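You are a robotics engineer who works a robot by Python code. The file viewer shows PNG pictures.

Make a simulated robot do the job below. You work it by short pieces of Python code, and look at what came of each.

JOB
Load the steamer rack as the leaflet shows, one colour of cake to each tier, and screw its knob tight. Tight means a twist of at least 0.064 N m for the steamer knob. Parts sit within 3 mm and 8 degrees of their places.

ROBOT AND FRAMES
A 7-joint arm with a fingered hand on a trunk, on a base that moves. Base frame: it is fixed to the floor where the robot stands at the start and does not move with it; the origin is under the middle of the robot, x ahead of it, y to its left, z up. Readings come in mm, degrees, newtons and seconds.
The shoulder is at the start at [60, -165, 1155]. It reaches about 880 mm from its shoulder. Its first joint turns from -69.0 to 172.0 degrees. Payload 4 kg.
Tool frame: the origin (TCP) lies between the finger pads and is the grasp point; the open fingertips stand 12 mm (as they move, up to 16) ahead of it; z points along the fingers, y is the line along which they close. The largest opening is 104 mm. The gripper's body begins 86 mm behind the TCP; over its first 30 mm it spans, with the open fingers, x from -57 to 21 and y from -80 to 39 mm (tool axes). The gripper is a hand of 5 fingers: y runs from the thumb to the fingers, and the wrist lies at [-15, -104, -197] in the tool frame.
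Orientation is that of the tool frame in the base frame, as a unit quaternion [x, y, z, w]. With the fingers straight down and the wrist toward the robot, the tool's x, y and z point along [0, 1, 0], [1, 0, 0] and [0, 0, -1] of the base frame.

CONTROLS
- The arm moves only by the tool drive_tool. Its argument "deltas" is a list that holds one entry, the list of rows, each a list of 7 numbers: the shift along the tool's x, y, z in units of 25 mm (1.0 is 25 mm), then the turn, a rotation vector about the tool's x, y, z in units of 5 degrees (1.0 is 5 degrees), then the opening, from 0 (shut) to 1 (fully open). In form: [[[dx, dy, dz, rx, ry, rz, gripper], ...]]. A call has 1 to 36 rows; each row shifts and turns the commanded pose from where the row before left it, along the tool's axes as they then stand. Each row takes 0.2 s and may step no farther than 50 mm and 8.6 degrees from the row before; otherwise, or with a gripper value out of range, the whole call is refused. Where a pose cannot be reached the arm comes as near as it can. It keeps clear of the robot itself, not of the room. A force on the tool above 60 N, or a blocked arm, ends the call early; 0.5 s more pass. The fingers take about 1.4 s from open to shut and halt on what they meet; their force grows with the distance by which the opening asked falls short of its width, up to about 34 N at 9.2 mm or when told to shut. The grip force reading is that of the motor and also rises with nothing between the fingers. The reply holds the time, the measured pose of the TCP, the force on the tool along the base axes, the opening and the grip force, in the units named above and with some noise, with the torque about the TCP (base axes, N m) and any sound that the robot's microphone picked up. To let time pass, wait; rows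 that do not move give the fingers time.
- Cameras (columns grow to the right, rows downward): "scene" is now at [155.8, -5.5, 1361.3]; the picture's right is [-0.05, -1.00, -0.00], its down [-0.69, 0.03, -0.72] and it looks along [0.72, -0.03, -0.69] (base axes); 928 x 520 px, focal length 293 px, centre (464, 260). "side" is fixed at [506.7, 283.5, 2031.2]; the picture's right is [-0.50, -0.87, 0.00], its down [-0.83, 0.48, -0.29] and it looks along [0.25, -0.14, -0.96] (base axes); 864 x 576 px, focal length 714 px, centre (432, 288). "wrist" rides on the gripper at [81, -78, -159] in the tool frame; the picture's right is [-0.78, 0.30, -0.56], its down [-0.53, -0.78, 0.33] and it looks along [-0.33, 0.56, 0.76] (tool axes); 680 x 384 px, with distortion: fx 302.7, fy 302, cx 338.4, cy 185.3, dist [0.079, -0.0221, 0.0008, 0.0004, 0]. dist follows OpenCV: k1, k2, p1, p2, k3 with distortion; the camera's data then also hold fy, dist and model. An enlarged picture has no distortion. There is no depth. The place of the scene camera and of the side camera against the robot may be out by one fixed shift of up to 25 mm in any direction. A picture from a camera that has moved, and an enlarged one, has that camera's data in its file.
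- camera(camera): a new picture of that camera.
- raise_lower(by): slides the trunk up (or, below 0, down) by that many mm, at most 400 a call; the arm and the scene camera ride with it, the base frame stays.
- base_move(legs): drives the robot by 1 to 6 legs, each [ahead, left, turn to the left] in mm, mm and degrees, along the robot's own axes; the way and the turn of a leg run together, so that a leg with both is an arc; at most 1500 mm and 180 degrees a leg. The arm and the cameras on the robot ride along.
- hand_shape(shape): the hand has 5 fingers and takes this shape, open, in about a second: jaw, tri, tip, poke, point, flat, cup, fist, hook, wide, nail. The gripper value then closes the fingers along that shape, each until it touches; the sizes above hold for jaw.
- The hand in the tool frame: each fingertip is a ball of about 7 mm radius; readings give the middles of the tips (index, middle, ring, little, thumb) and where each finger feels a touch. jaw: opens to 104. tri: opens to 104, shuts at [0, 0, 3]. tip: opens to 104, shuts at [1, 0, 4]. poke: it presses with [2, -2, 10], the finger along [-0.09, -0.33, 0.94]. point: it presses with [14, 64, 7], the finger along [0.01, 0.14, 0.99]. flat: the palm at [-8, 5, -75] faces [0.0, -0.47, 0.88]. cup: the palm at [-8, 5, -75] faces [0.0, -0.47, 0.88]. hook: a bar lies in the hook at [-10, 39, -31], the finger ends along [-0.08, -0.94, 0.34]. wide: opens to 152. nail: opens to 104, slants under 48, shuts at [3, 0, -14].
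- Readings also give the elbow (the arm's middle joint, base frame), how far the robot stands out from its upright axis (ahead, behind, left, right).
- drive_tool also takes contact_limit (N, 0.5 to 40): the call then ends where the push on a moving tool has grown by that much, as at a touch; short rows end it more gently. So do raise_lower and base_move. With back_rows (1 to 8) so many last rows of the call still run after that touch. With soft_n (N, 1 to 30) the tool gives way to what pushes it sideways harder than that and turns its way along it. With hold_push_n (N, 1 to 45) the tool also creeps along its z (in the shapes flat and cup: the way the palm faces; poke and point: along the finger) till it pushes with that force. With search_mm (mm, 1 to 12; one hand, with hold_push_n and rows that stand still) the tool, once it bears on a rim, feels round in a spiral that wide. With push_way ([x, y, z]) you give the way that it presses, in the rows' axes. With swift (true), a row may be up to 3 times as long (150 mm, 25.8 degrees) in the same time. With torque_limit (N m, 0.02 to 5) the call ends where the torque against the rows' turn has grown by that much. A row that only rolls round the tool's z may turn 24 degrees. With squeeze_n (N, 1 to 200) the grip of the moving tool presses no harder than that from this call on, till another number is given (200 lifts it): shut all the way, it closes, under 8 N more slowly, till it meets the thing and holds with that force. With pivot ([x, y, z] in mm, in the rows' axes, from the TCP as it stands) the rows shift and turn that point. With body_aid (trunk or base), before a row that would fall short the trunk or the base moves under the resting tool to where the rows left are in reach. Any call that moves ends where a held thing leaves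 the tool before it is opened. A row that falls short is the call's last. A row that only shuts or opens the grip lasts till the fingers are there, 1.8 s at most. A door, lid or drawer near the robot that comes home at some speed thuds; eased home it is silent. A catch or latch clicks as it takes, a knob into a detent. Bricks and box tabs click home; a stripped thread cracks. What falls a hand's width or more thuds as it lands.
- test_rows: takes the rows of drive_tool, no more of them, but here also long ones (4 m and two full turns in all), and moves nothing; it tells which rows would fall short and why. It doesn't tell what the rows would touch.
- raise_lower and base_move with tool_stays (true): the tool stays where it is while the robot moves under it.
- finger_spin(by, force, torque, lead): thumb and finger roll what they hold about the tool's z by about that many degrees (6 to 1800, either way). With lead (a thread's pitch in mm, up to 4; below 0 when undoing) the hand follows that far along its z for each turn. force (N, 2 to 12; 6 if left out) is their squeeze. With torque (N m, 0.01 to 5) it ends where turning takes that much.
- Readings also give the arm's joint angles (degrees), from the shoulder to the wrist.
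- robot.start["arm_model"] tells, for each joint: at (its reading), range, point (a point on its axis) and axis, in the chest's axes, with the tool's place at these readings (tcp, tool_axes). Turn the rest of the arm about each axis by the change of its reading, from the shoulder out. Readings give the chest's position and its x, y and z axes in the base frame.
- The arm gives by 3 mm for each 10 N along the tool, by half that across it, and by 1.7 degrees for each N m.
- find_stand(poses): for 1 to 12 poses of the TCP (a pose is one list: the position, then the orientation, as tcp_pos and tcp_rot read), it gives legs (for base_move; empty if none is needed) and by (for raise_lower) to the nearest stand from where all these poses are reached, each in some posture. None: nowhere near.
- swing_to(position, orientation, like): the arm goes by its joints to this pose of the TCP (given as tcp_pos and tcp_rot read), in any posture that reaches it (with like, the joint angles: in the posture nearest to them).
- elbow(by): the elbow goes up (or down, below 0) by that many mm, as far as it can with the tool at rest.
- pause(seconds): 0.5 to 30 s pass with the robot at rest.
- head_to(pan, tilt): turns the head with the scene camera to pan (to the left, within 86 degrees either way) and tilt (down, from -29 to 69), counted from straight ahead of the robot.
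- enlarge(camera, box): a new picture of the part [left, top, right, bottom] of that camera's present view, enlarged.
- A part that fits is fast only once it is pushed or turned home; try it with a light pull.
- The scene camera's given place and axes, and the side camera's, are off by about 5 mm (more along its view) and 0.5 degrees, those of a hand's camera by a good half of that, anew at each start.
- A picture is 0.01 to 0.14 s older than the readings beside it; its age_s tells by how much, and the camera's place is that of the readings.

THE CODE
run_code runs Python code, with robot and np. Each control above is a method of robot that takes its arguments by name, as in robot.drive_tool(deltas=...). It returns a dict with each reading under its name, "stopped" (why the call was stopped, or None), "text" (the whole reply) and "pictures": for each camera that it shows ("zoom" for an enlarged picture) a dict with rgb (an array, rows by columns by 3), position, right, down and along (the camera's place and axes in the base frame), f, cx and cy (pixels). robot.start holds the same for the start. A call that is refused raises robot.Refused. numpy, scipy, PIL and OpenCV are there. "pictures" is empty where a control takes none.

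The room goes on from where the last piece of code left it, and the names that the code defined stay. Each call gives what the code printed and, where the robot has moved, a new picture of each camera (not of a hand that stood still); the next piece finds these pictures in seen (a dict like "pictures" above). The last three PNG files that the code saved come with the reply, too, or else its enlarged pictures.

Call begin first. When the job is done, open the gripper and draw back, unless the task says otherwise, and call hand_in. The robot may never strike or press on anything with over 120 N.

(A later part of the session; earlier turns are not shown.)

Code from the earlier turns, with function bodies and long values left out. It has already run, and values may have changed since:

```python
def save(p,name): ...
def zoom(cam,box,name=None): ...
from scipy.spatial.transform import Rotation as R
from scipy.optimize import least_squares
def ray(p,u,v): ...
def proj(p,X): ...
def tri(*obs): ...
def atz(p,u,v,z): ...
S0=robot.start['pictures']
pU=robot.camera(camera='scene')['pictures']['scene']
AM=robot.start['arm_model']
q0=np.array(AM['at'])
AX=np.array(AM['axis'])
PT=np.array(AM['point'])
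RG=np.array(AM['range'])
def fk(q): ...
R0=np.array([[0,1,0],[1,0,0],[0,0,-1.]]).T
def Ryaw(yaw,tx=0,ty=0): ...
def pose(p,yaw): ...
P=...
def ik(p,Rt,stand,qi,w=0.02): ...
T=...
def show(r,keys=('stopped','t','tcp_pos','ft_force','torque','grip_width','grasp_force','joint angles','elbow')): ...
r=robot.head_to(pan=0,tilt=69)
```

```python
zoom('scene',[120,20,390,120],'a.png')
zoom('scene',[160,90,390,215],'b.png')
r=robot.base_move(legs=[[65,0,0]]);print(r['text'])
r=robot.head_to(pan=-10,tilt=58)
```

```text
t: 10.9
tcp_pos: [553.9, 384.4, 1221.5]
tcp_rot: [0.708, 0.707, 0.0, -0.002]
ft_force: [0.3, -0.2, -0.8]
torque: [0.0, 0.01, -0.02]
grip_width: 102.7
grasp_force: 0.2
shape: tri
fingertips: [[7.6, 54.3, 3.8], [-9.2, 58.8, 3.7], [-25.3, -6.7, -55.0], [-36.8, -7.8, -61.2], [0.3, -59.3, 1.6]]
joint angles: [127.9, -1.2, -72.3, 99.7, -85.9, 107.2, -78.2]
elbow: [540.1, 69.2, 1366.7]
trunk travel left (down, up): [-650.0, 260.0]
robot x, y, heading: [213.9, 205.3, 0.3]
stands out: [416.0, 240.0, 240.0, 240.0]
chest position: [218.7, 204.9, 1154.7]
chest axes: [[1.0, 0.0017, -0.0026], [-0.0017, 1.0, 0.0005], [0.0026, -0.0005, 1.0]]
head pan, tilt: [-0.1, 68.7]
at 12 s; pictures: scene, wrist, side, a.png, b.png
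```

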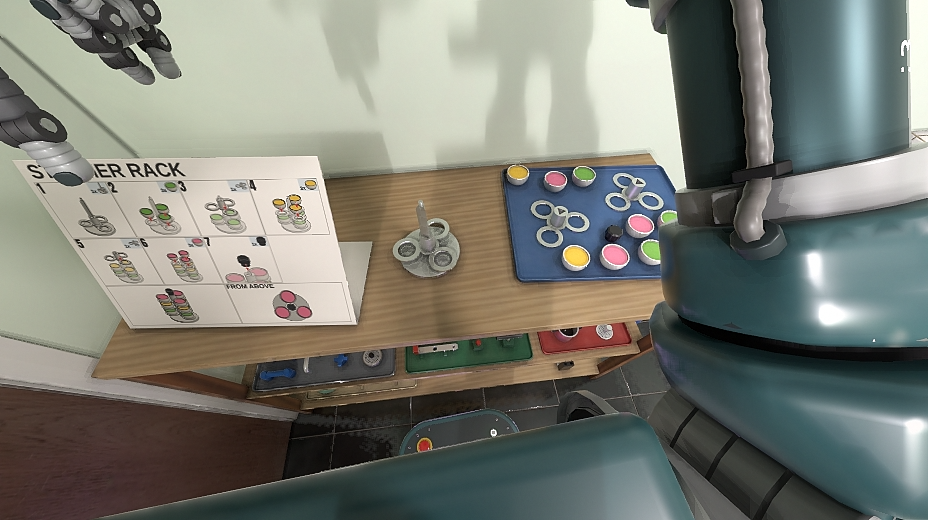

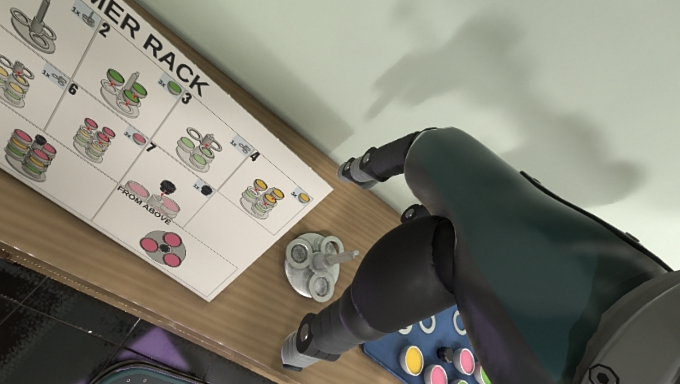

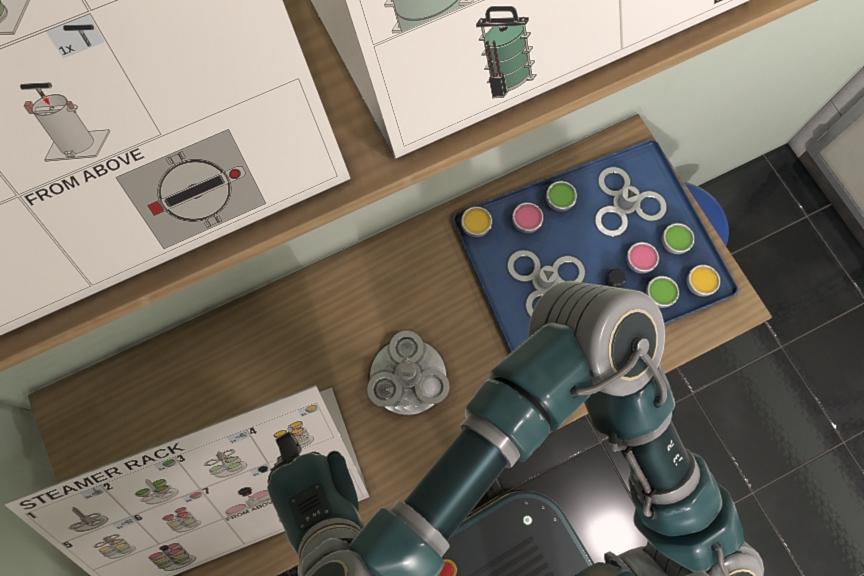

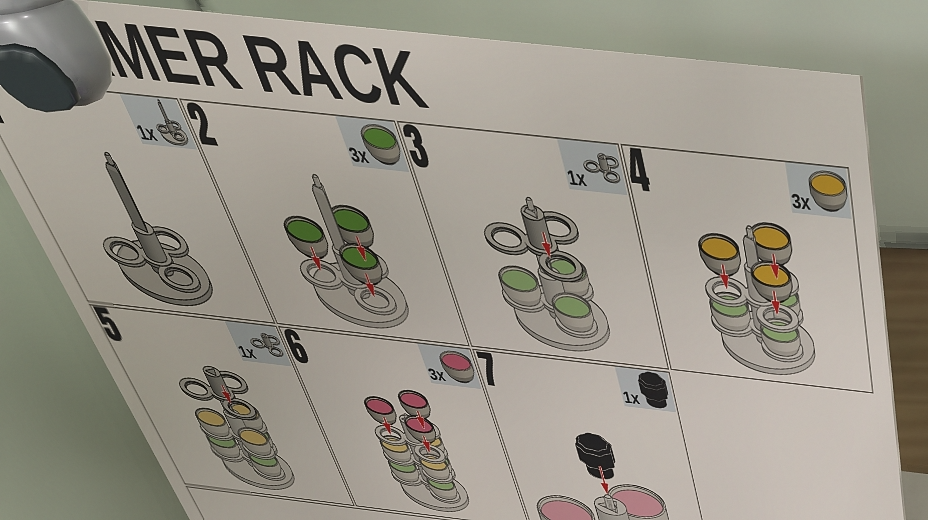

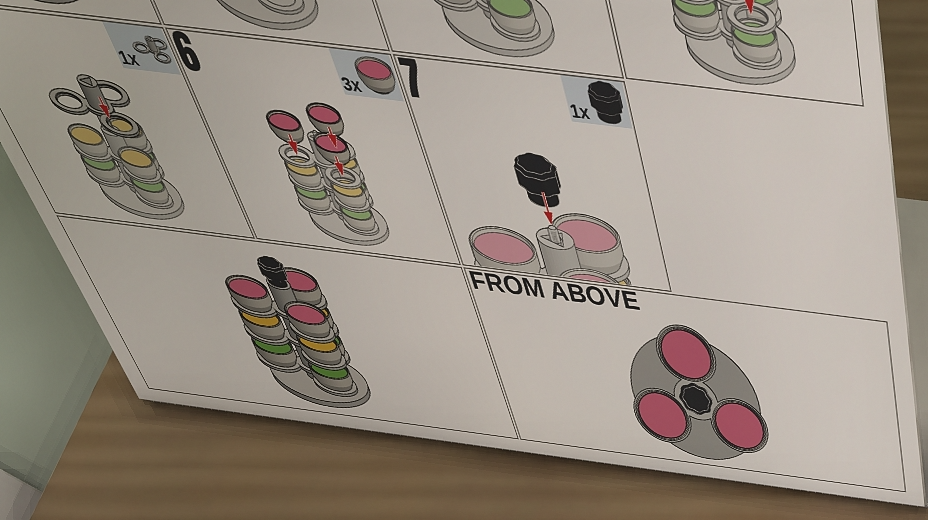

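```python
ST={'r':r,'g':1.0}
def cur(r=None):
    r=r or ST['r']
    return np.array(r['tcp_pos'],float),R.from_quat(r['tcp_rot']).as_matrix()
def yaw_of(Rm): return np.degrees(np.arctan2(Rm[1,1],Rm[0,1]))
def mkrows(p0,Ra,p1,Rb,g,step=25,astep=6,g0=None,ease=True,rv=None):
    if rv is None: rv=R.from_matrix(Rb@Ra.T).as_rotvec()
    d=np.linalg.norm(p1-p0);a=np.degrees(np.linalg.norm(rv))
    n=max(1,int(np.ceil(max(d/step,a/astep))))
    if ease and n>=2:
        n=int(np.ceil(n*1.25))+1
        u=np.linspace(0,1,n+1); w=np.minimum(1,np.minimum((np.arange(n)+0.6)/2.0,(n-np.arange(n)-0.4)/2.0)); s=np.r_[0,np.cumsum(w)]/w.sum()
    else: s=np.linspace(0,1,n+1)
    rows=[];pp=p0;Rp=Ra
    for i in range(1,n+1):
        pi=p0+(p1-p0)*s[i];Ri=R.from_rotvec(rv*s[i]).as_matrix()@Ra
        gi=g if g0 is None else g0+(g-g0)*s[i]
        rows.append(list(map(float,np.r_[Rp.T@(pi-pp)/25,np.degrees(R.from_matrix(Rp.T@Ri).as_rotvec())/5,gi])))
        pp=pi;Rp=Ri
    return rows
def drive(rows,**kw):
    for i in range(0,len(rows),36):
        r=robot.drive_tool(deltas=[rows[i:i+36]],**kw);ST['r']=r;ST['g']=rows[min(len(rows),i+36)-1][6]
        if r['stopped']: print('STOPPED',r['stopped']);break
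    return r
def move(p=None,Rt=None,g=None,step=25,astep=6,test=True,fix=True,tol=0.5,ease=True,**kw):
    p0,Ra=cur()
    p=p0 if p is None else np.array(p,float)
    if Rt is None: Rt=Ra
    elif np.isscalar(Rt): Rt=Ryaw(Rt)
    g=ST['g'] if g is None else g
    rows=mkrows(p0,Ra,p,Rt,g,step,astep,ease=ease)
    if test and len(rows)<=36 and len(rows)>2:
        t=robot.test_rows(deltas=[rows])
        ST['test']=t
        if 'all' not in t['text'].lower()[:60] or 'short' in t['text']:
            print('TEST:',t['text'])
            if test=='strict' or 'short' in t['text']: raise RuntimeError('unreachable')
    r=drive(rows,**kw)
    if fix and not r['stopped']:
        for k in range(2):
            p1,R1=cur();e=np.linalg.norm(p-p1);ea=np.degrees(R.from_matrix(Rt@R1.T).magnitude())
            if e<tol and ea<0.35: break
            if e>8 or ea>4: print('FAR OFF',e,ea);break
            r=drive(mkrows(p1,R1,p,Rt,g)+[[0,0,0,0,0,0,g]])
    return r
p0,Ra=cur()
rows=mkrows(p0,Ra,np.array([620,130,1130.]),Ryaw(-20),1.0)
t=robot.test_rows(deltas=[rows]);print(t)
```

```text
{'stopped': None, 'text': 'every row is in reach\nfingertips at the last pose, as now bent (base frame): [[673.0, 119.0, 1126.0], [671.0, 101.0, 1126.0], [604.0, 109.0, 1185.0], [599.0, 98.0, 1191.0], [563.0, 150.0, 1128.0]]', 'every row is in reach': '', 'fingertips at the last pose, as now bent (base frame)': [[673.0, 119.0, 1126.0], [671.0, 101.0, 1126.0], [604.0, 109.0, 1185.0], [599.0, 98.0, 1191.0], [563.0, 150.0, 1128.0]], 'pictures': {}}
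at 12 s; pictures: scene, wrist, side
```

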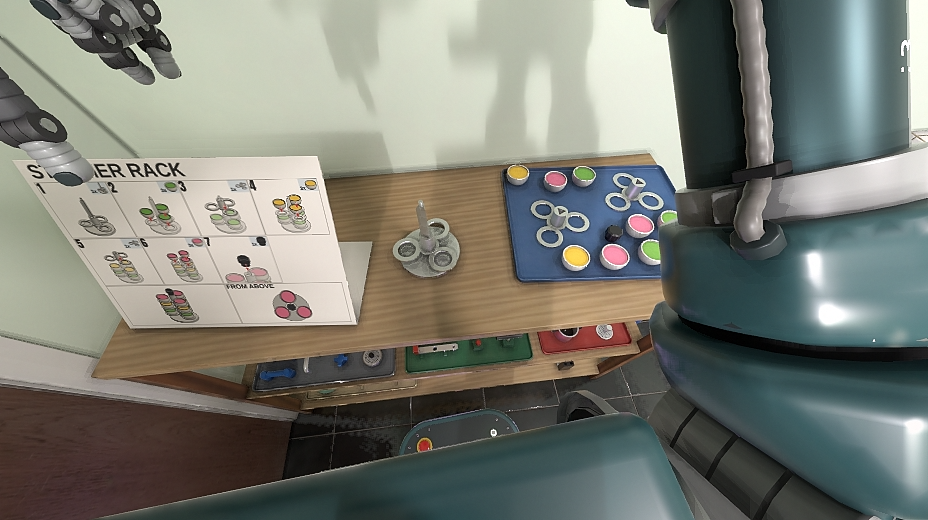

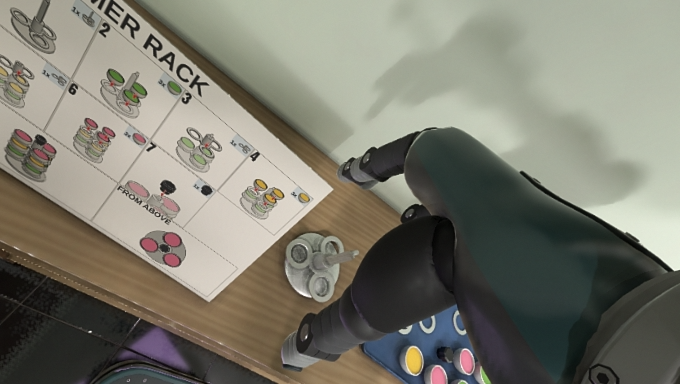

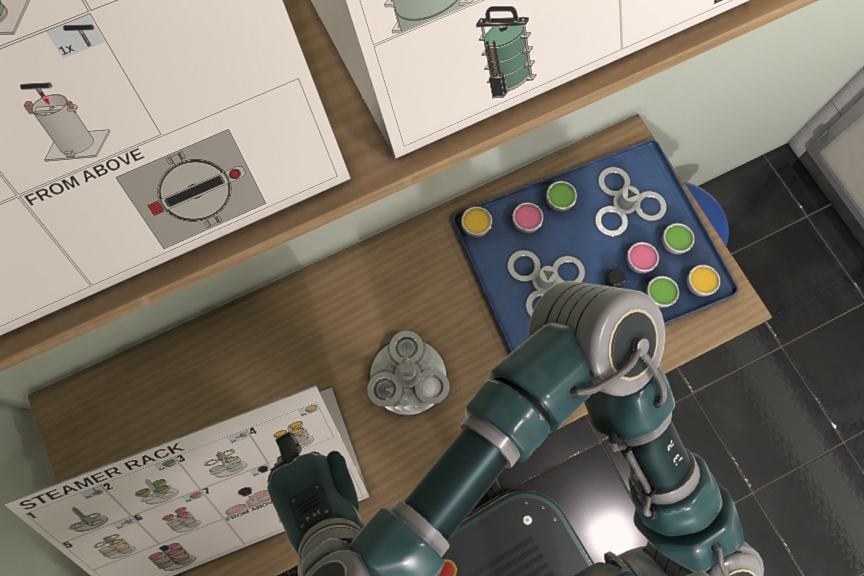

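```python
def reach(rows):
    t=robot.test_rows(deltas=[rows]);return ('every row is in reach' in t['text']),t['text']
def move(p=None,Rt=None,g=None,step=25,astep=6,test=True,fix=True,tol=0.5,ease=True,rv=None,**kw):
    p0,Ra=cur()
    p=p0 if p is None else np.array(p,float)
    if Rt is None: Rt=Ra
    elif np.isscalar(Rt): Rt=Ryaw(Rt)
    g=ST['g'] if g is None else g
    rows=mkrows(p0,Ra,p,Rt,g,step,astep,ease=ease,rv=rv)
    if test and len(rows)>2:
        ok,tx=reach(rows if len(rows)<=36 else mkrows(p0,Ra,p,Rt,g,60,12,ease=False,rv=rv))
        if not ok: raise RuntimeError('unreachable: '+tx)
    r=drive(rows,**kw)
    if fix and not r['stopped']:
        for k in range(2):
            p1,R1=cur();e=np.linalg.norm(p-p1);ea=np.degrees(R.from_matrix(Rt@R1.T).magnitude())
            if e<tol and ea<0.35: break
            if e>8 or ea>4: print('FAR OFF',e,ea);break
            r=drive(mkrows(p1,R1,p,Rt,g)+[[0,0,0,0,0,0,g]])
    return r
ST['r']=robot.pause(seconds=0.5)
r=move((680,120,1070),-20);show(r);print(r['text'])
for i in range(5):
    x=robot.pause(seconds=0.5);print(x['tcp_pos'],x['tcp_rot'])
```

```text
{'stopped': None, 't': 18.3, 'tcp_pos': [680.1, 120.5, 1069.0], 'ft_force': [-0.5, 0.2, 0.0], 'torque': [0.0, 0.0, -0.01], 'grip_width': 102.7, 'grasp_force': 0.0, 'joint angles': [121.6, 41.1, -102.0, 126.0, -101.8, 92.1, -77.5], 'elbow': [505.0, -167.6, 1292.0]}
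t: 18.3
tcp_pos: [680.1, 120.5, 1069.0]
tcp_rot: [0.819, 0.574, 0.0, 0.0]
ft_force: [-0.5, 0.2, 0.0]
torque: [0.0, 0.0, -0.01]
grip_width: 102.7
grasp_force: 0.0
shape: tri
fingertips: [[7.6, 54.3, 3.8], [-9.2, 58.8, 3.7], [-25.3, -6.7, -55.0], [-36.8, -7.8, -61.2], [0.3, -59.3, 1.6]]
joint angles: [121.6, 41.1, -102.0, 126.0, -101.8, 92.1, -77.5]
elbow: [505.0, -167.6, 1292.0]
joints allow a turn about the tool's z of: [280.0, -70.0]
trunk travel left (down, up): [-650.0, 260.0]
robot x, y, heading: [214.3, 205.3, 0.3]
stands out: [536.0, 240.0, 240.0, 446.0]
chest position: [218.1, 201.5, 1154.9]
chest axes: [[1.0, 0.0017, -0.0022], [-0.0017, 1.0, 0.0024], [0.0022, -0.0024, 1.0]]
head pan, tilt: [-10.0, 58.0]
[680.1, 120.6, 1068.9] [0.819, 0.574, 0.0, 0.0]
[680.1, 120.6, 1068.9] [0.819, 0.574, 0.0, 0.0]
[680.1, 120.6, 1068.9] [0.819, 0.574, 0.0, 0.0]
[680.1, 120.6, 1068.9] [0.819, 0.574, 0.0, 0.0]
[680.1, 120.6, 1068.9] [0.819, 0.574, 0.0, 0.0]
at 21 s; pictures: scene, wrist, side
```

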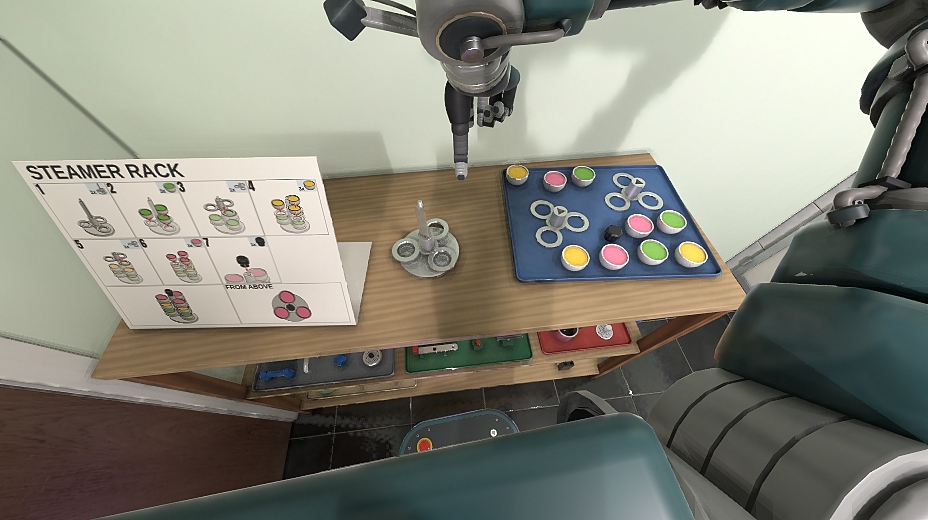

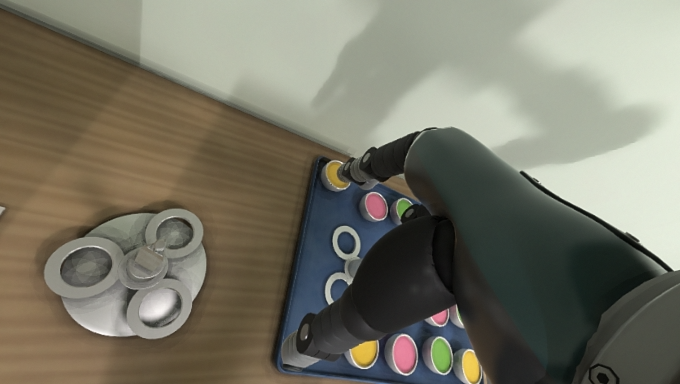

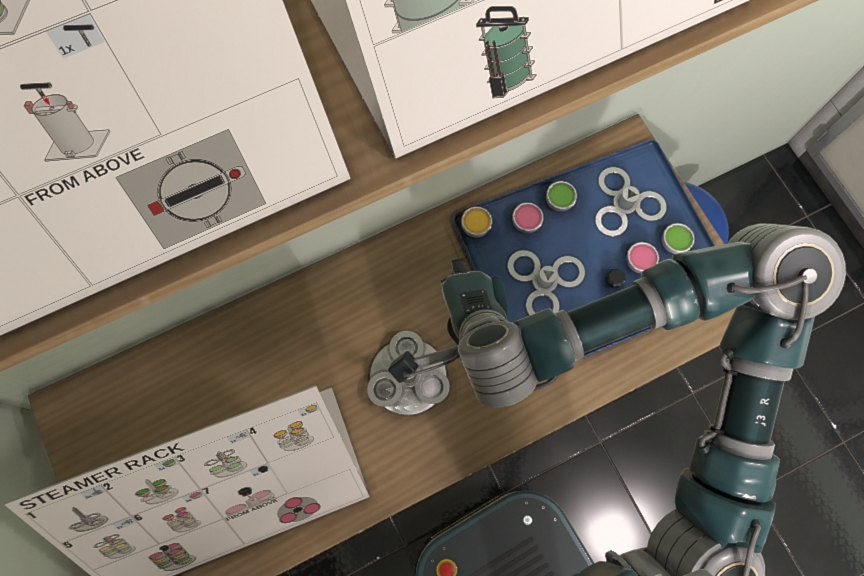

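```python
SZ={'wrist':(680,384),'scene':(928,520),'side':(864,576)}
def zat(cam,X,rad,name=None,pic=None):
    p=pic or robot.camera(camera=cam)['pictures'][cam]
    X=np.array(X,float)
    c=proj(p,X)[0];d=(X-p['position'])@p['along'];h=rad*p['f']/d
    W,H=SZ[cam];w=h*W/H
    box=[c[0]-w,c[1]-h,c[0]+w,c[1]+h]
    dx=max(0,-box[0])-max(0,box[2]-W);dy=max(0,-box[1])-max(0,box[3]-H)
    box=[max(0,box[0]+dx),max(0,box[1]+dy),min(W,box[2]+dx),min(H,box[3]+dy)]
    z=zoom(cam,box,name);z['cam']=cam;z['tcp']=cur();return z
V=[]
RC=np.array([713,208,850.])
def view_at(X,yaw,off=(50,60,200)):
    Rt=Ryaw(yaw);return np.array(X)-Rt@np.array(off,float)
V.append(zat('wrist',RC,95))
V.append(zat('scene',RC,105))
for yw,off in [(25,(60,50,190)),(-70,(70,40,190))]:
    p=view_at(RC,yw,off);print(p)
    r=move(p,yw);show(r)
    V.append(zat('wrist',RC,95))
def sheet(ps,name,cols=2):
    ims=[(p['rgb'] if isinstance(p,dict) else p) for p in ps]
    H=max(i.shape[0] for i in ims);W=max(i.shape[1] for i in ims)
    rows=int(np.ceil(len(ims)/cols));o=np.zeros((H*rows,W*cols,3),np.uint8)
    for k,i in enumerate(ims): o[(k//cols)*H:(k//cols)*H+i.shape[0],(k%cols)*W:(k%cols)*W+i.shape[1]]=i
    save(o,name)
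sheet([V[0],V[2],V[3]],'a.png');save(V[1],'b.png')
print({k:v for k,v in V[3].items() if k!='rgb'})
```

```text
[ 693.04  132.49 1040.  ]
{'stopped': None, 't': 24.6, 'tcp_pos': [693.4, 131.7, 1041.4], 'ft_force': [0.2, 0.7, 0.6], 'torque': [0.01, 0.0, 0.02], 'grip_width': 102.7, 'grasp_force': 0.0, 'joint angles': [114.1, 52.9, -100.9, 125.4, -102.5, 64.2, -126.9], 'elbow': [479.5, -220.7, 1242.2]}
[ 633.54  221.65 1040.  ]
{'stopped': None, 't': 29.2, 'tcp_pos': [633.5, 221.4, 1040.4], 'ft_force': [0.4, 0.4, -0.8], 'torque': [0.0, 0.0, -0.02], 'grip_width': 102.7, 'grasp_force': 0.0, 'joint angles': [126.0, 7.4, -109.9, 108.3, -71.5, 102.3, -20.6], 'elbow': [553.4, 16.2, 1351.9]}
{'position': array([ 684.3,  322.1, 1200.3]), 'right': array([-0.63, -0.55,  0.56]), 'down': array([-0.77,  0.55, -0.33]), 'along': array([-0.12, -0.63, -0.76]), 'f': 685.8, 'cx': 636.8, 'cy': 129.6, 'age_s': 0.025, 'cam': 'wrist', 'tcp': (array([ 633.5,  221.4, 1040.4]), array([[ 0.94,  0.34, -0.  ],
       [ 0.34, -0.94,  0.  ],
       [ 0.  , -0.  , -1.  ]]))}
at 29 s; pictures: scene, wrist, side, a.png, b.png
```

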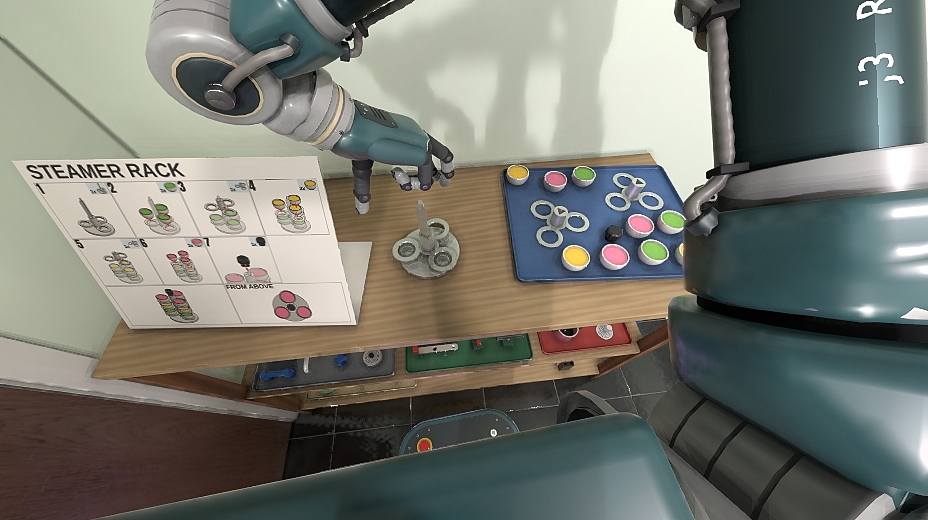

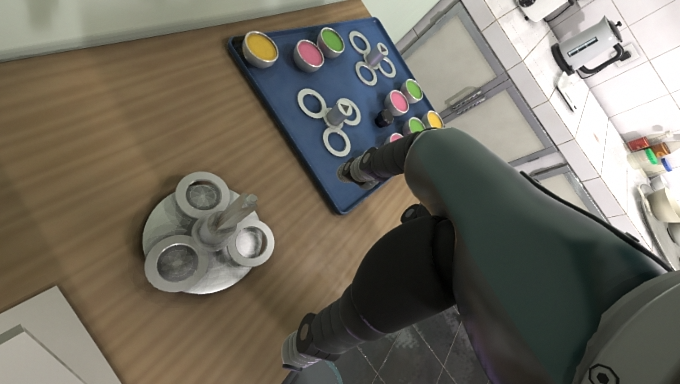

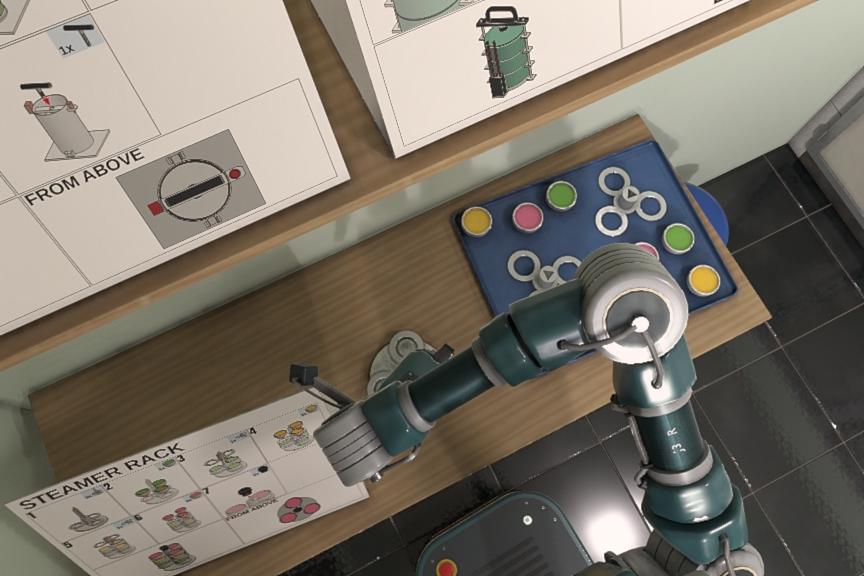

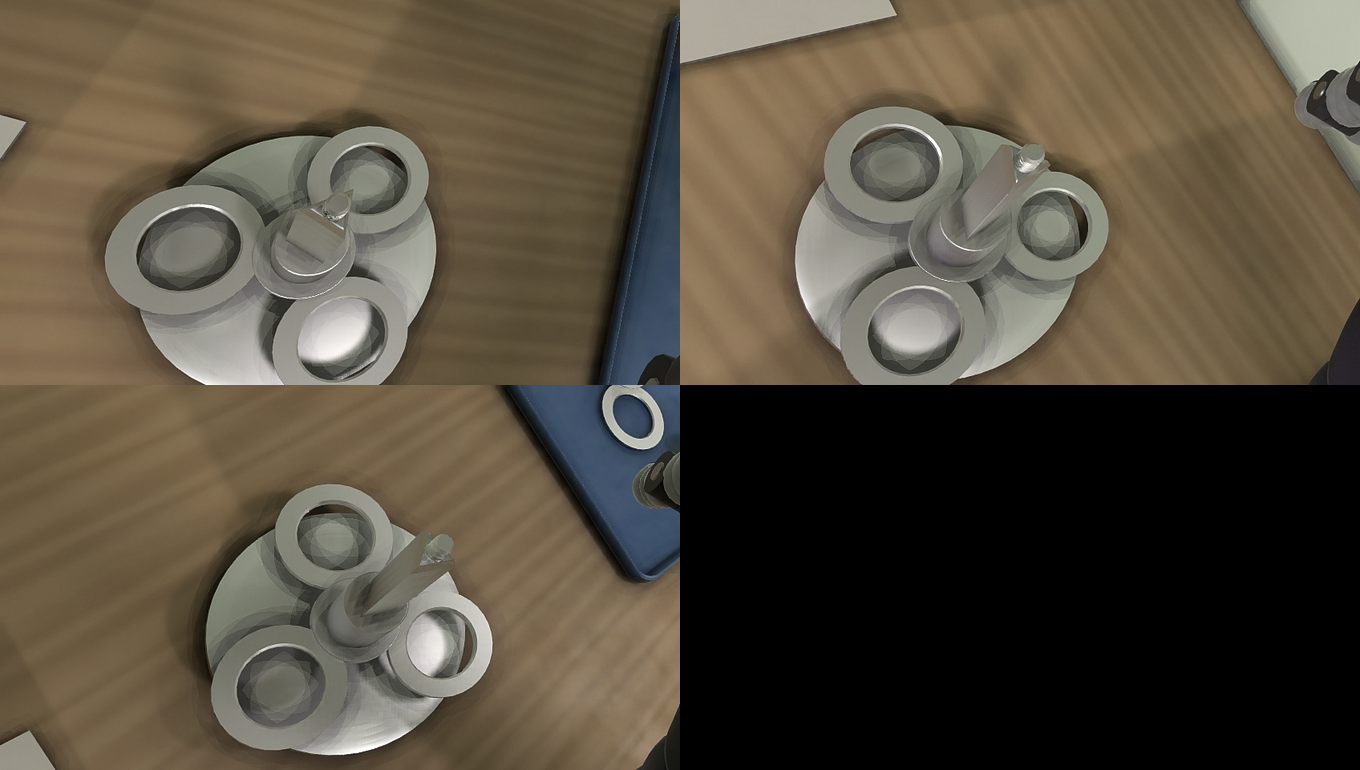

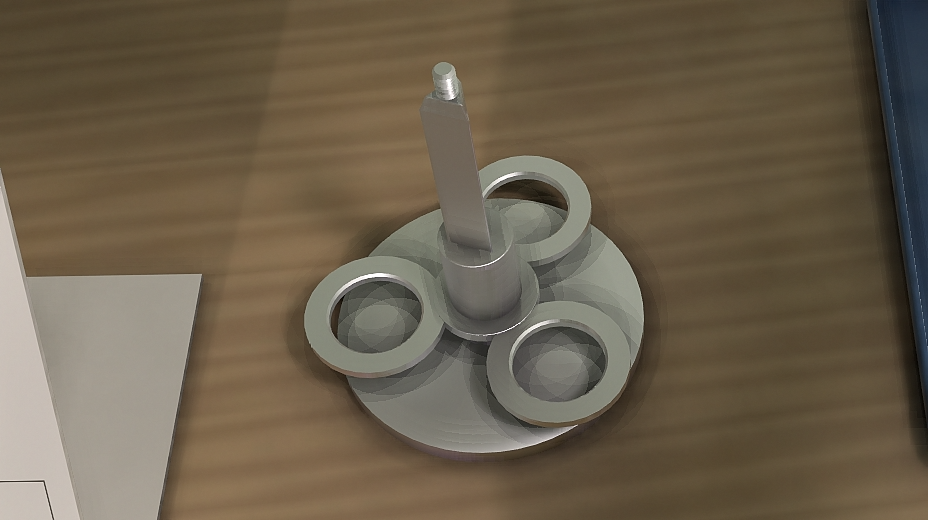

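```python
pS=seen['scene']
print('leaf',tri((S0['scene'],287,178),(pS,317,156),(S0['side'],317,387)),tri((S0['scene'],298,315),(pS,355,324),(S0['side'],369,497)))
print('plate',atz(pS,372,242,800), 'BL',atz(pS,131,328,800),'wall',atz(pS,400,171,800),atz(pS,650,152,800))
LA=np.array([573,360,800.]);LB=np.array([720,335,1070.]);LC=np.array([745,330,800.]);LD=np.array([0.17,0.985,0])
LP=np.array([LA*a+LB*b+LC*(1-a-b)+LD*s for a in np.linspace(0,1,25) for b in np.linspace(0,1,25) if a+b<=1.001 for s in (0,15,30,50,80,120,160)])
HS=[((-15,-104,-197),68),((81,-78,-159),30),((-15,-70,-150),48),((-17,-30,-110),45),((-17,10,-95),38),((0,-60,0),10),((0,-60,-45),16),((0,60,0),10),((-15,62,-40),18),((-42,45,-60),18)]
def clear(p,Rt):
    if np.isscalar(Rt): Rt=Ryaw(Rt)
    dl=dw=1e9
    for c,rr in HS:
        X=p+Rt@np.array(c,float)
        dl=min(dl,np.linalg.norm(LP-X,axis=1).min()-rr);dw=min(dw,962+0.058*X[1]-X[0]-rr)
    return round(dl),round(dw)
def pathclear(p1,yw):
    p0,Ra=cur();rv=R.from_matrix(Ryaw(yw)@Ra.T).as_rotvec()
    return np.min([clear(p0+(np.array(p1)-p0)*s,R.from_rotvec(rv*s).as_matrix()@Ra) for s in np.linspace(0,1,15)],0)
print(clear(*cur()))
for yw in (-195,-180,-210): print(yw,[clear(np.array([711,256,z]),yw) for z in (845,900,1000)])
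def go(p,yw,**kw):
    c=pathclear(p,yw)
    if c.min()<12: raise RuntimeError(f'clearance {c}')
    return move(p,yw,**kw)
TC=np.array([730,-180,830.])
r=go((640,-60,1030),-70);show(r)
V.append(zat('wrist',TC,170))
r=go((660,-60,1030),-130);show(r)
V.append(zat('wrist',TC,170))
sheet(V[4:],'a.png')
```

```text
leaf (array([ 720.38,  335.7 , 1067.55]), [5.3, 2.6, 7.6]) (array([573.35, 362.51, 801.68]), [4.1, 2.2, 6.2])
plate [763.24 327.54 800.  ] BL [640.24 778.08 800.  ] wall [985.26 251.91 800.  ] [ 941.67 -443.08  800.  ]
(92, 268)
-195 [(15, 93), (16, 93), (25, 93)]
-180 [(16, 95), (18, 95), (31, 95)]
-210 [(7, 98), (6, 98), (11, 98)]
{'stopped': None, 't': 33.9, 'tcp_pos': [638.7, -61.0, 1029.9], 'ft_force': [0.4, 0.5, 1.0], 'torque': [0.0, 0.01, 0.0], 'grip_width': 102.7, 'grasp_force': 0.0, 'joint angles': [138.4, 55.0, -131.2, 129.1, -96.1, 100.8, -47.6], 'elbow': [424.4, -230.0, 1300.7]}
{'stopped': None, 't': 38.5, 'tcp_pos': [660.4, -60.4, 1030.6], 'ft_force': [-0.3, -0.2, -0.2], 'torque': [0.01, 0.02, 0.01], 'grip_width': 102.7, 'grasp_force': 0.0, 'joint angles': [130.1, 42.2, -131.7, 102.8, -66.6, 110.2, -4.2], 'elbow': [486.5, -178.9, 1312.3]}
at 39 s; pictures: scene, wrist, side, a.png
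```

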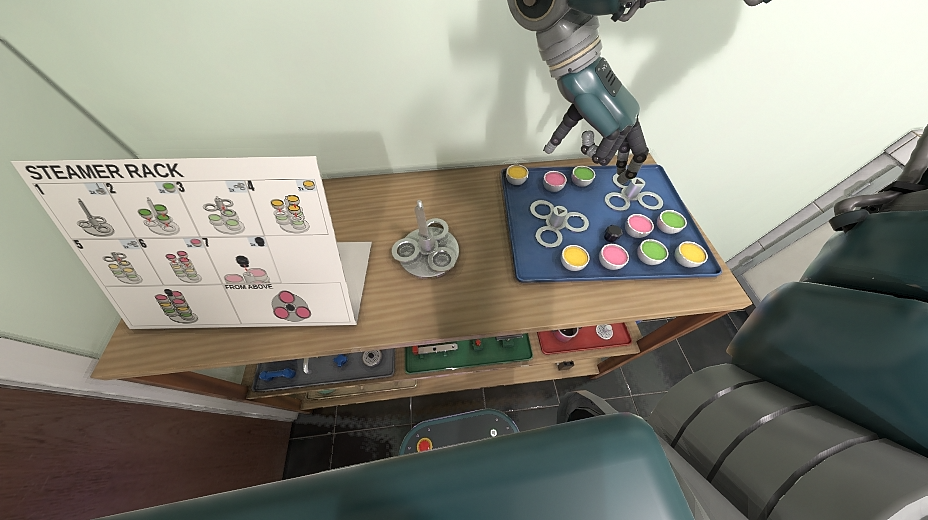

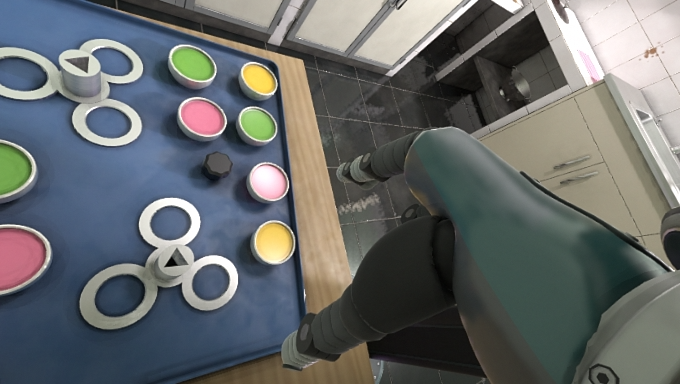

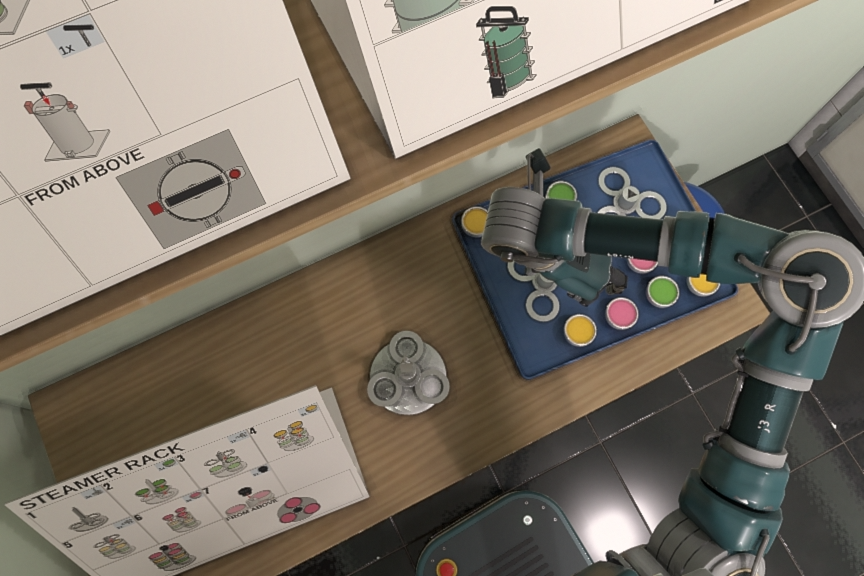

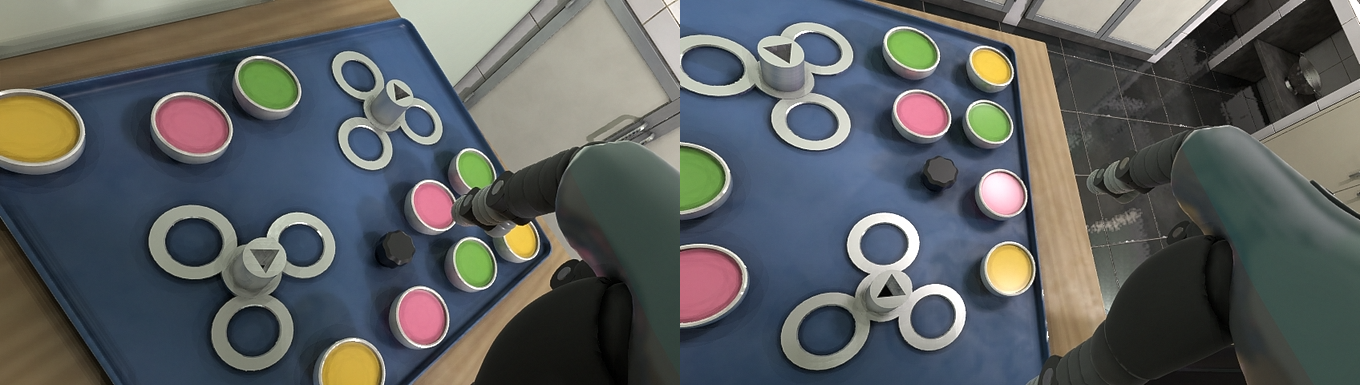

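```python
def visible(pic,X):
    c=proj(pic,np.array(X,float))[0]
    return 30<c[0]<400 and 25<c[1]<360 and (c[0]<300 or c[1]<130) and (np.array(X)-pic['position'])@pic['along']>0
G={'A':(740,-88,815),'B':(794,-300,815),'F1':(640,-140,830),'F2':(645,-290,830),'K':(860,-130,830),'R':(713,208,850)}
def grab():
    pic=robot.camera(camera='wrist')['pictures']['wrist'];out=[]
    for k,X in G.items():
        if visible(pic,X):
            z=zat('wrist',X,105 if k=='R' else 90,pic=pic);z['tag']=k;V.append(z);out.append(k)
    print('grabbed',out,len(V))
grab()
r=go((640,-100,1020),-190);show(r);grab()
r=go((660,180,1040),-190);show(r);grab()
sheet(V[6:],'a.png',3)
```

```text
grabbed ['A', 'B', 'F1', 'F2'] 10
{'stopped': None, 't': 43.1, 'tcp_pos': [640.6, -101.5, 1017.7], 'ft_force': [0.8, 0.2, -0.2], 'torque': [0.0, 0.0, -0.05], 'grip_width': 102.7, 'grasp_force': 0.0, 'joint angles': [128.1, 53.0, -134.9, 90.3, -45.9, 108.3, 38.1], 'elbow': [452.3, -220.7, 1275.0]}
grabbed ['F1'] 11
{'stopped': None, 't': 47.9, 'tcp_pos': [660.2, 178.8, 1039.3], 'ft_force': [-0.2, 0.3, 0.4], 'torque': [-0.02, 0.01, 0.0], 'grip_width': 102.7, 'grasp_force': 0.0, 'joint angles': [120.2, 20.4, -120.8, 85.5, -27.1, 93.4, 60.0], 'elbow': [560.9, -61.9, 1311.7]}
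grabbed ['R'] 12
at 48 s; pictures: scene, wrist, side
```

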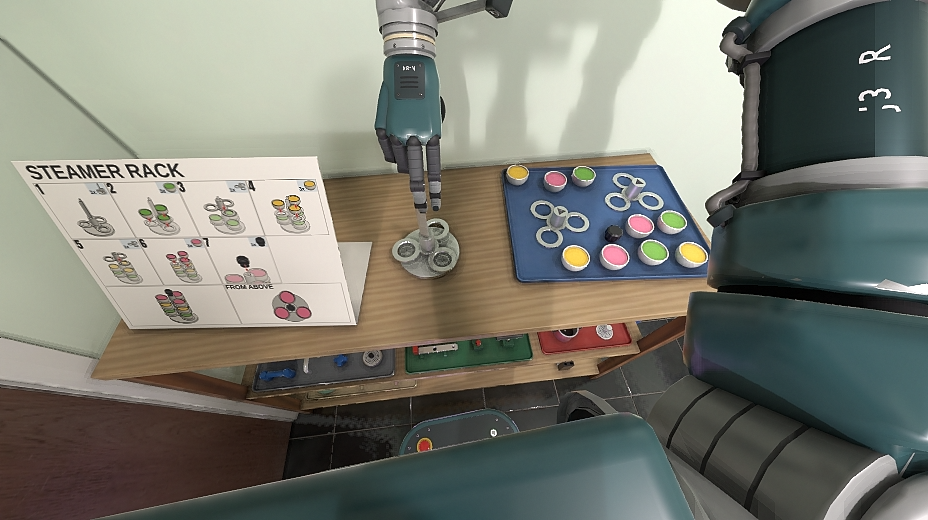

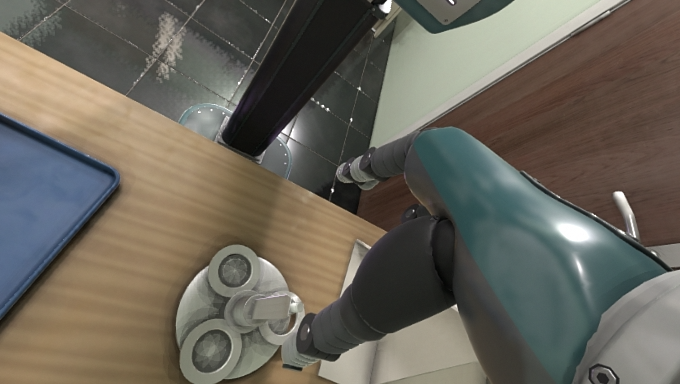

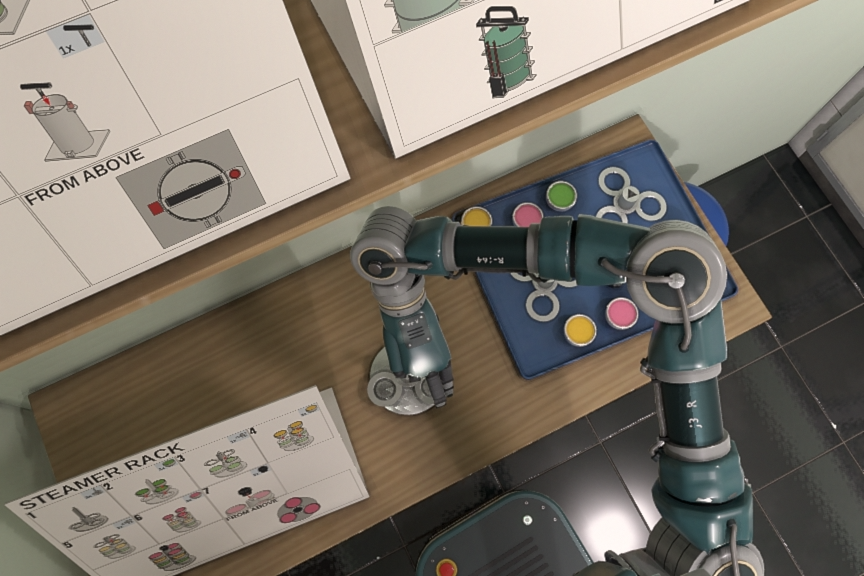

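```python
r=move((715,200,1030),-190,fix=False);print(r['tcp_pos'])
for i in range(3):
    ST['r']=robot.pause(seconds=0.5);print('pause',ST['r']['tcp_pos'])
grab()
def step(d,n=0,**kw):
    p,Rm=cur();g=ST['g']
    r=drive([list(map(float,np.r_[Rm.T@np.array(d,float)/25,0,0,0,g]))]+[[0,0,0,0,0,0,g]]*n,**kw);return cur()[0]-p
for d in [(0,0,0),(0,0,0),(1,0,0),(1,0,0),(-1,0,0),(-1,0,0),(0,1,0),(0,1,0),(0,-1,0),(0,-1,0),(0,0,1),(0,0,1),(0,0,-1),(0,0,-1),(0,0,-1),(0,0,0)]:
    print(d,step(d,1),ST['r']['tcp_pos'],ST['r']['t'])
```

```text
[715.4, 200.4, 1028.4]
pause [715.5, 200.5, 1028.4]
pause [715.5, 200.5, 1028.4]
pause [715.5, 200.5, 1028.4]
grabbed ['R'] 13
(0, 0, 0) [0. 0. 0.] [715.5, 200.5, 1028.4] 51.4
(0, 0, 0) [0. 0. 0.] [715.5, 200.5, 1028.4] 51.9
(1, 0, 0) [0.5 0.8 0.1] [716.0, 201.3, 1028.5] 52.6
(1, 0, 0) [ 0.9 -0.7  1.1] [716.9, 200.6, 1029.6] 53.4
(-1, 0, 0) [-0.1  1.4  0.2] [716.8, 202.0, 1029.8] 54.0
(-1, 0, 0) [-1.4 -0.4 -0.2] [715.4, 201.6, 1029.6] 54.4
(0, 1, 0) [0.  0.  0.1] [715.4, 201.6, 1029.7] 54.9
(0, 1, 0) [-0.2  1.7 -0.4] [715.2, 203.3, 1029.3] 55.7
(0, -1, 0) [-0.8 -1.7  0.6] [714.4, 201.6, 1029.9] 56.3
(0, -1, 0) [ 0.5 -0.7 -1.6] [714.9, 200.9, 1028.3] 57.1
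(0, 0, 1) [ 0.2 -0.9  2.7] [715.1, 200.0, 1031.0] 57.6
(0, 0, 1) [1.3 0.4 0.6] [716.4, 200.4, 1031.6] 58.2
(0, 0, -1) [-0.6 -0.4  0. ] [715.8, 200.0, 1031.6] 58.9
(0, 0, -1) [ 0.1 -1.4 -1.4] [715.9, 198.6, 1030.2] 59.7
(0, 0, -1) [ 0.5  0.2 -0.4] [716.4, 198.8, 1029.8] 60.3
(0, 0, 0) [-0.1  0.  -0.1] [716.3, 198.8, 1029.7] 60.8
at 61 s; pictures: scene, wrist, side, 106_zoom.png
```

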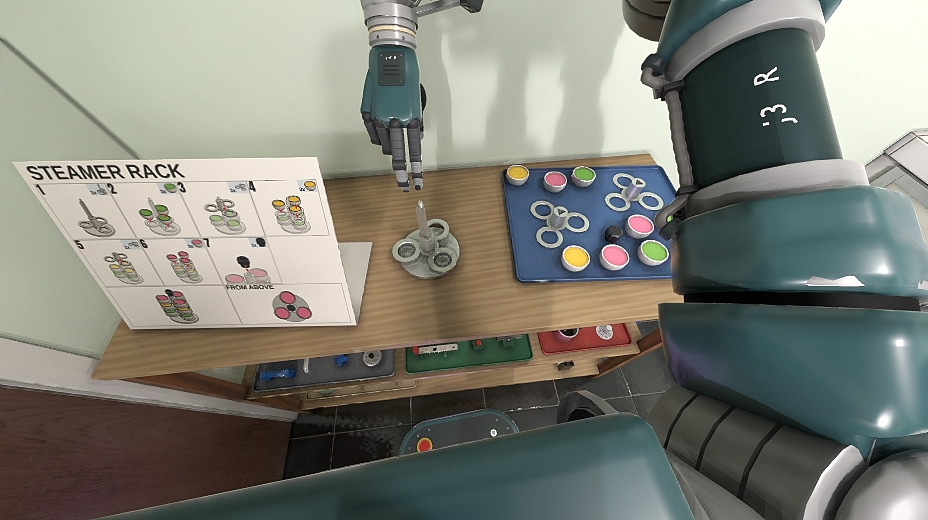

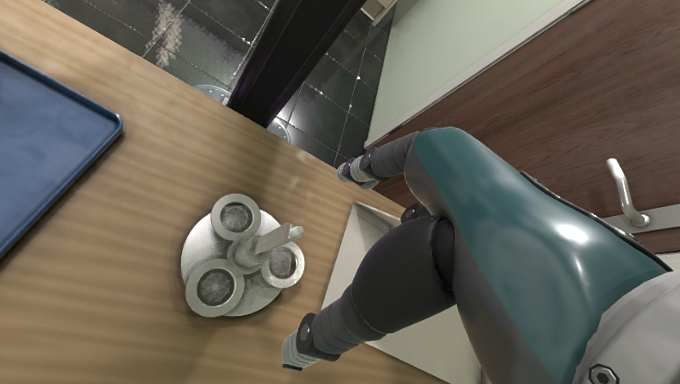

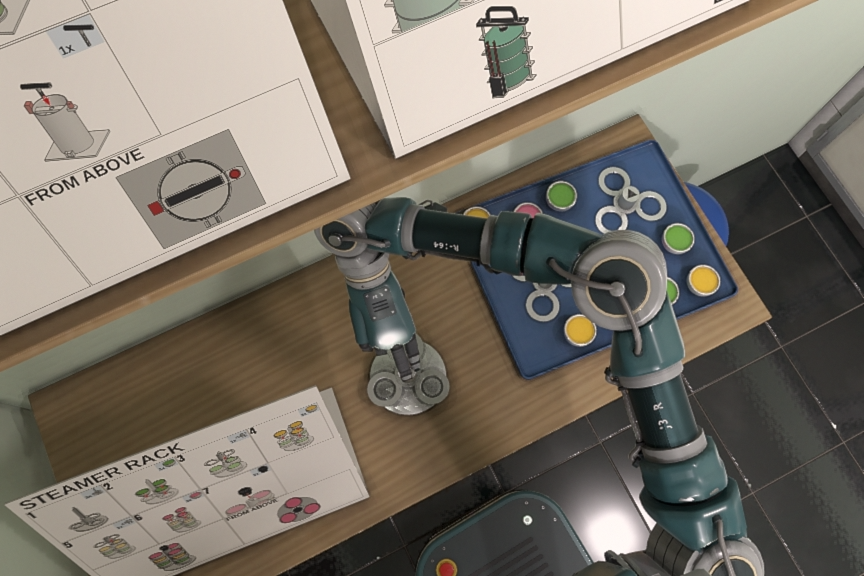

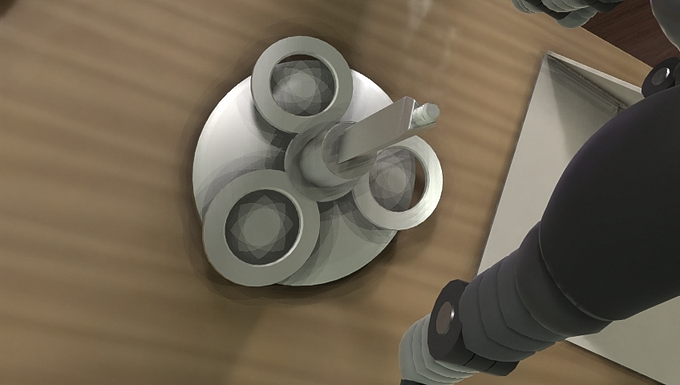

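```python
ST['cmd']=cur()
def apply_rows(c,rows):
    p,Rm=c
    for w in rows:
        p=p+Rm@np.array(w[:3])*25;Rm=Rm@R.from_rotvec(np.radians(np.array(w[3:6])*5)).as_matrix()
    return p,Rm
def blend(a):
    p,Rm=ST['cmd'];pm,Rr=cur()
    ST['cmd']=(p+a*(pm-p),R.from_rotvec(a*R.from_matrix(Rr@Rm.T).as_rotvec()).as_matrix()@Rm)
def drive(rows,bl=0.0,**kw):
    for i in range(0,len(rows),36):
        rr=rows[i:i+36]
        r=robot.drive_tool(deltas=[rr],**kw);ST['r']=r;ST['g']=rr[-1][6]
        ST['cmd']=apply_rows(ST['cmd'],rr)
        if r['stopped']:
            print('STOPPED',r['stopped']);ST['cmd']=cur();break
        if 'hold_push_n' in kw or 'soft_n' in kw: ST['cmd']=cur()
        elif np.linalg.norm(ST['cmd'][0]-cur()[0])>4 : print('off cmd',cur()[0]-ST['cmd'][0])
        if bl: blend(bl)
    return r
def move(p=None,Rt=None,g=None,step=25,astep=6,test=True,tol=None,ease=True,rv=None,bl=0.2,tries=6,**kw):
    p0,Ra=ST['cmd']
    p=p0 if p is None else np.array(p,float)
    if Rt is None: Rt=Ra
    elif np.isscalar(Rt): Rt=Ryaw(Rt)
    g=ST['g'] if g is None else g
    rows=mkrows(p0,Ra,p,Rt,g,step,astep,ease=ease,rv=rv)
    if test and len(rows)>2:
        ok,tx=reach(rows if len(rows)<=36 else mkrows(p0,Ra,p,Rt,g,60,12,ease=False,rv=rv))
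        if not ok: raise RuntimeError('unreachable: '+tx)
    r=drive(rows,bl=bl,**kw)
    if tol and not r['stopped']:
        for k in range(tries):
            p1,R1=cur();e=np.linalg.norm((p-p1)[:2])
            if e<tol and abs(p[2]-p1[2])<2*tol: break
            if e>6: print('FAR OFF',e);break
            r=drive(mkrows(*ST['cmd'],p,Rt,g),bl=0.3)
    return r
r=go((680,60,1040),-120);show(r);grab()
r=go((760,-130,1010),-60);show(r);grab()
r=go((700,-220,1010),-10);show(r);grab()
r=go((610,-330,1000),-25);show(r);grab()
print(ST['cmd'][0],cur()[0])
for k in ('A','B','F1','F2','K'):
    z=zat('scene',G[k],95);z['tag']=k;V.append(z)
print([(i,v['cam'],v.get('tag')) for i,v in enumerate(V)])
```

```text
{'stopped': None, 't': 64.3, 'tcp_pos': [680.8, 60.4, 1038.7], 'ft_force': [-0.4, 0.1, 0.9], 'torque': [-0.01, 0.02, 0.01], 'grip_width': 102.7, 'grasp_force': 0.1, 'joint angles': [125.0, 25.5, -123.2, 97.8, -61.1, 109.0, -2.3], 'elbow': [540.7, -91.0, 1324.8]}
grabbed ['A', 'F1', 'F2', 'K'] 17
{'stopped': None, 't': 67.5, 'tcp_pos': [760.1, -128.4, 1009.1], 'ft_force': [0.5, 0.7, 0.1], 'torque': [-0.01, 0.01, -0.01], 'grip_width': 102.7, 'grasp_force': 0.0, 'joint angles': [123.4, 58.5, -123.9, 106.7, -111.2, 89.9, -75.0], 'elbow': [442.9, -241.0, 1254.4]}
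grabbed ['A', 'K'] 19
{'stopped': None, 't': 70.5, 'tcp_pos': [699.3, -219.7, 1009.5], 'ft_force': [-0.4, 0.3, 0.0], 'torque': [-0.02, 0.01, -0.03], 'grip_width': 102.7, 'grasp_force': 0.1, 'joint angles': [126.2, 91.3, -116.4, 110.8, -106.3, 67.5, -148.1], 'elbow': [288.2, -302.6, 1157.5]}
grabbed ['A', 'F1', 'F2', 'K'] 23
{'stopped': None, 't': 72.8, 'tcp_pos': [608.2, -329.0, 998.9], 'ft_force': [0.0, 0.4, 0.1], 'torque': [-0.03, 0.01, -0.03], 'grip_width': 102.7, 'grasp_force': 0.0, 'joint angles': [130.2, 109.7, -110.7, 110.6, -112.7, 77.3, -154.1], 'elbow': [206.3, -289.3, 1087.7]}
grabbed ['B', 'F2'] 25
[ 609.64 -329.8   999.78] [ 608.2 -329.   998.9]
[(0, 'wrist', None), (1, 'scene', None), (2, 'wrist', None), (3, 'wrist', None), (4, 'wrist', None), (5, 'wrist', None), (6, 'wrist', 'A'), (7, 'wrist', 'B'), (8, 'wrist', 'F1'), (9, 'wrist', 'F2'), (10, 'wrist', 'F1'), (11, 'wrist', 'R'), (12, 'wrist', 'R'), (13, 'wrist', 'A'), (14, 'wrist', 'F1'), (15, 'wrist', 'F2'), (16, 'wrist', 'K'), (17, 'wrist', 'A'), (18, 'wrist', 'K'), (19, 'wrist', 'A'), (20, 'wrist', 'F1'), (21, 'wrist', 'F2'), (22, 'wrist', 'K'), (23, 'wrist', 'B'), (24, 'wrist', 'F2'), (25, 'scene', 'A'), (26, 'scene', 'B'), (27, 'scene', 'F1'), (28, 'scene', 'F2'), (29, 'scene', 'K')]
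at 73 s; pictures: scene, wrist, side, 153_zoom.png, 155_zoom.png, 157_zoom.png
```

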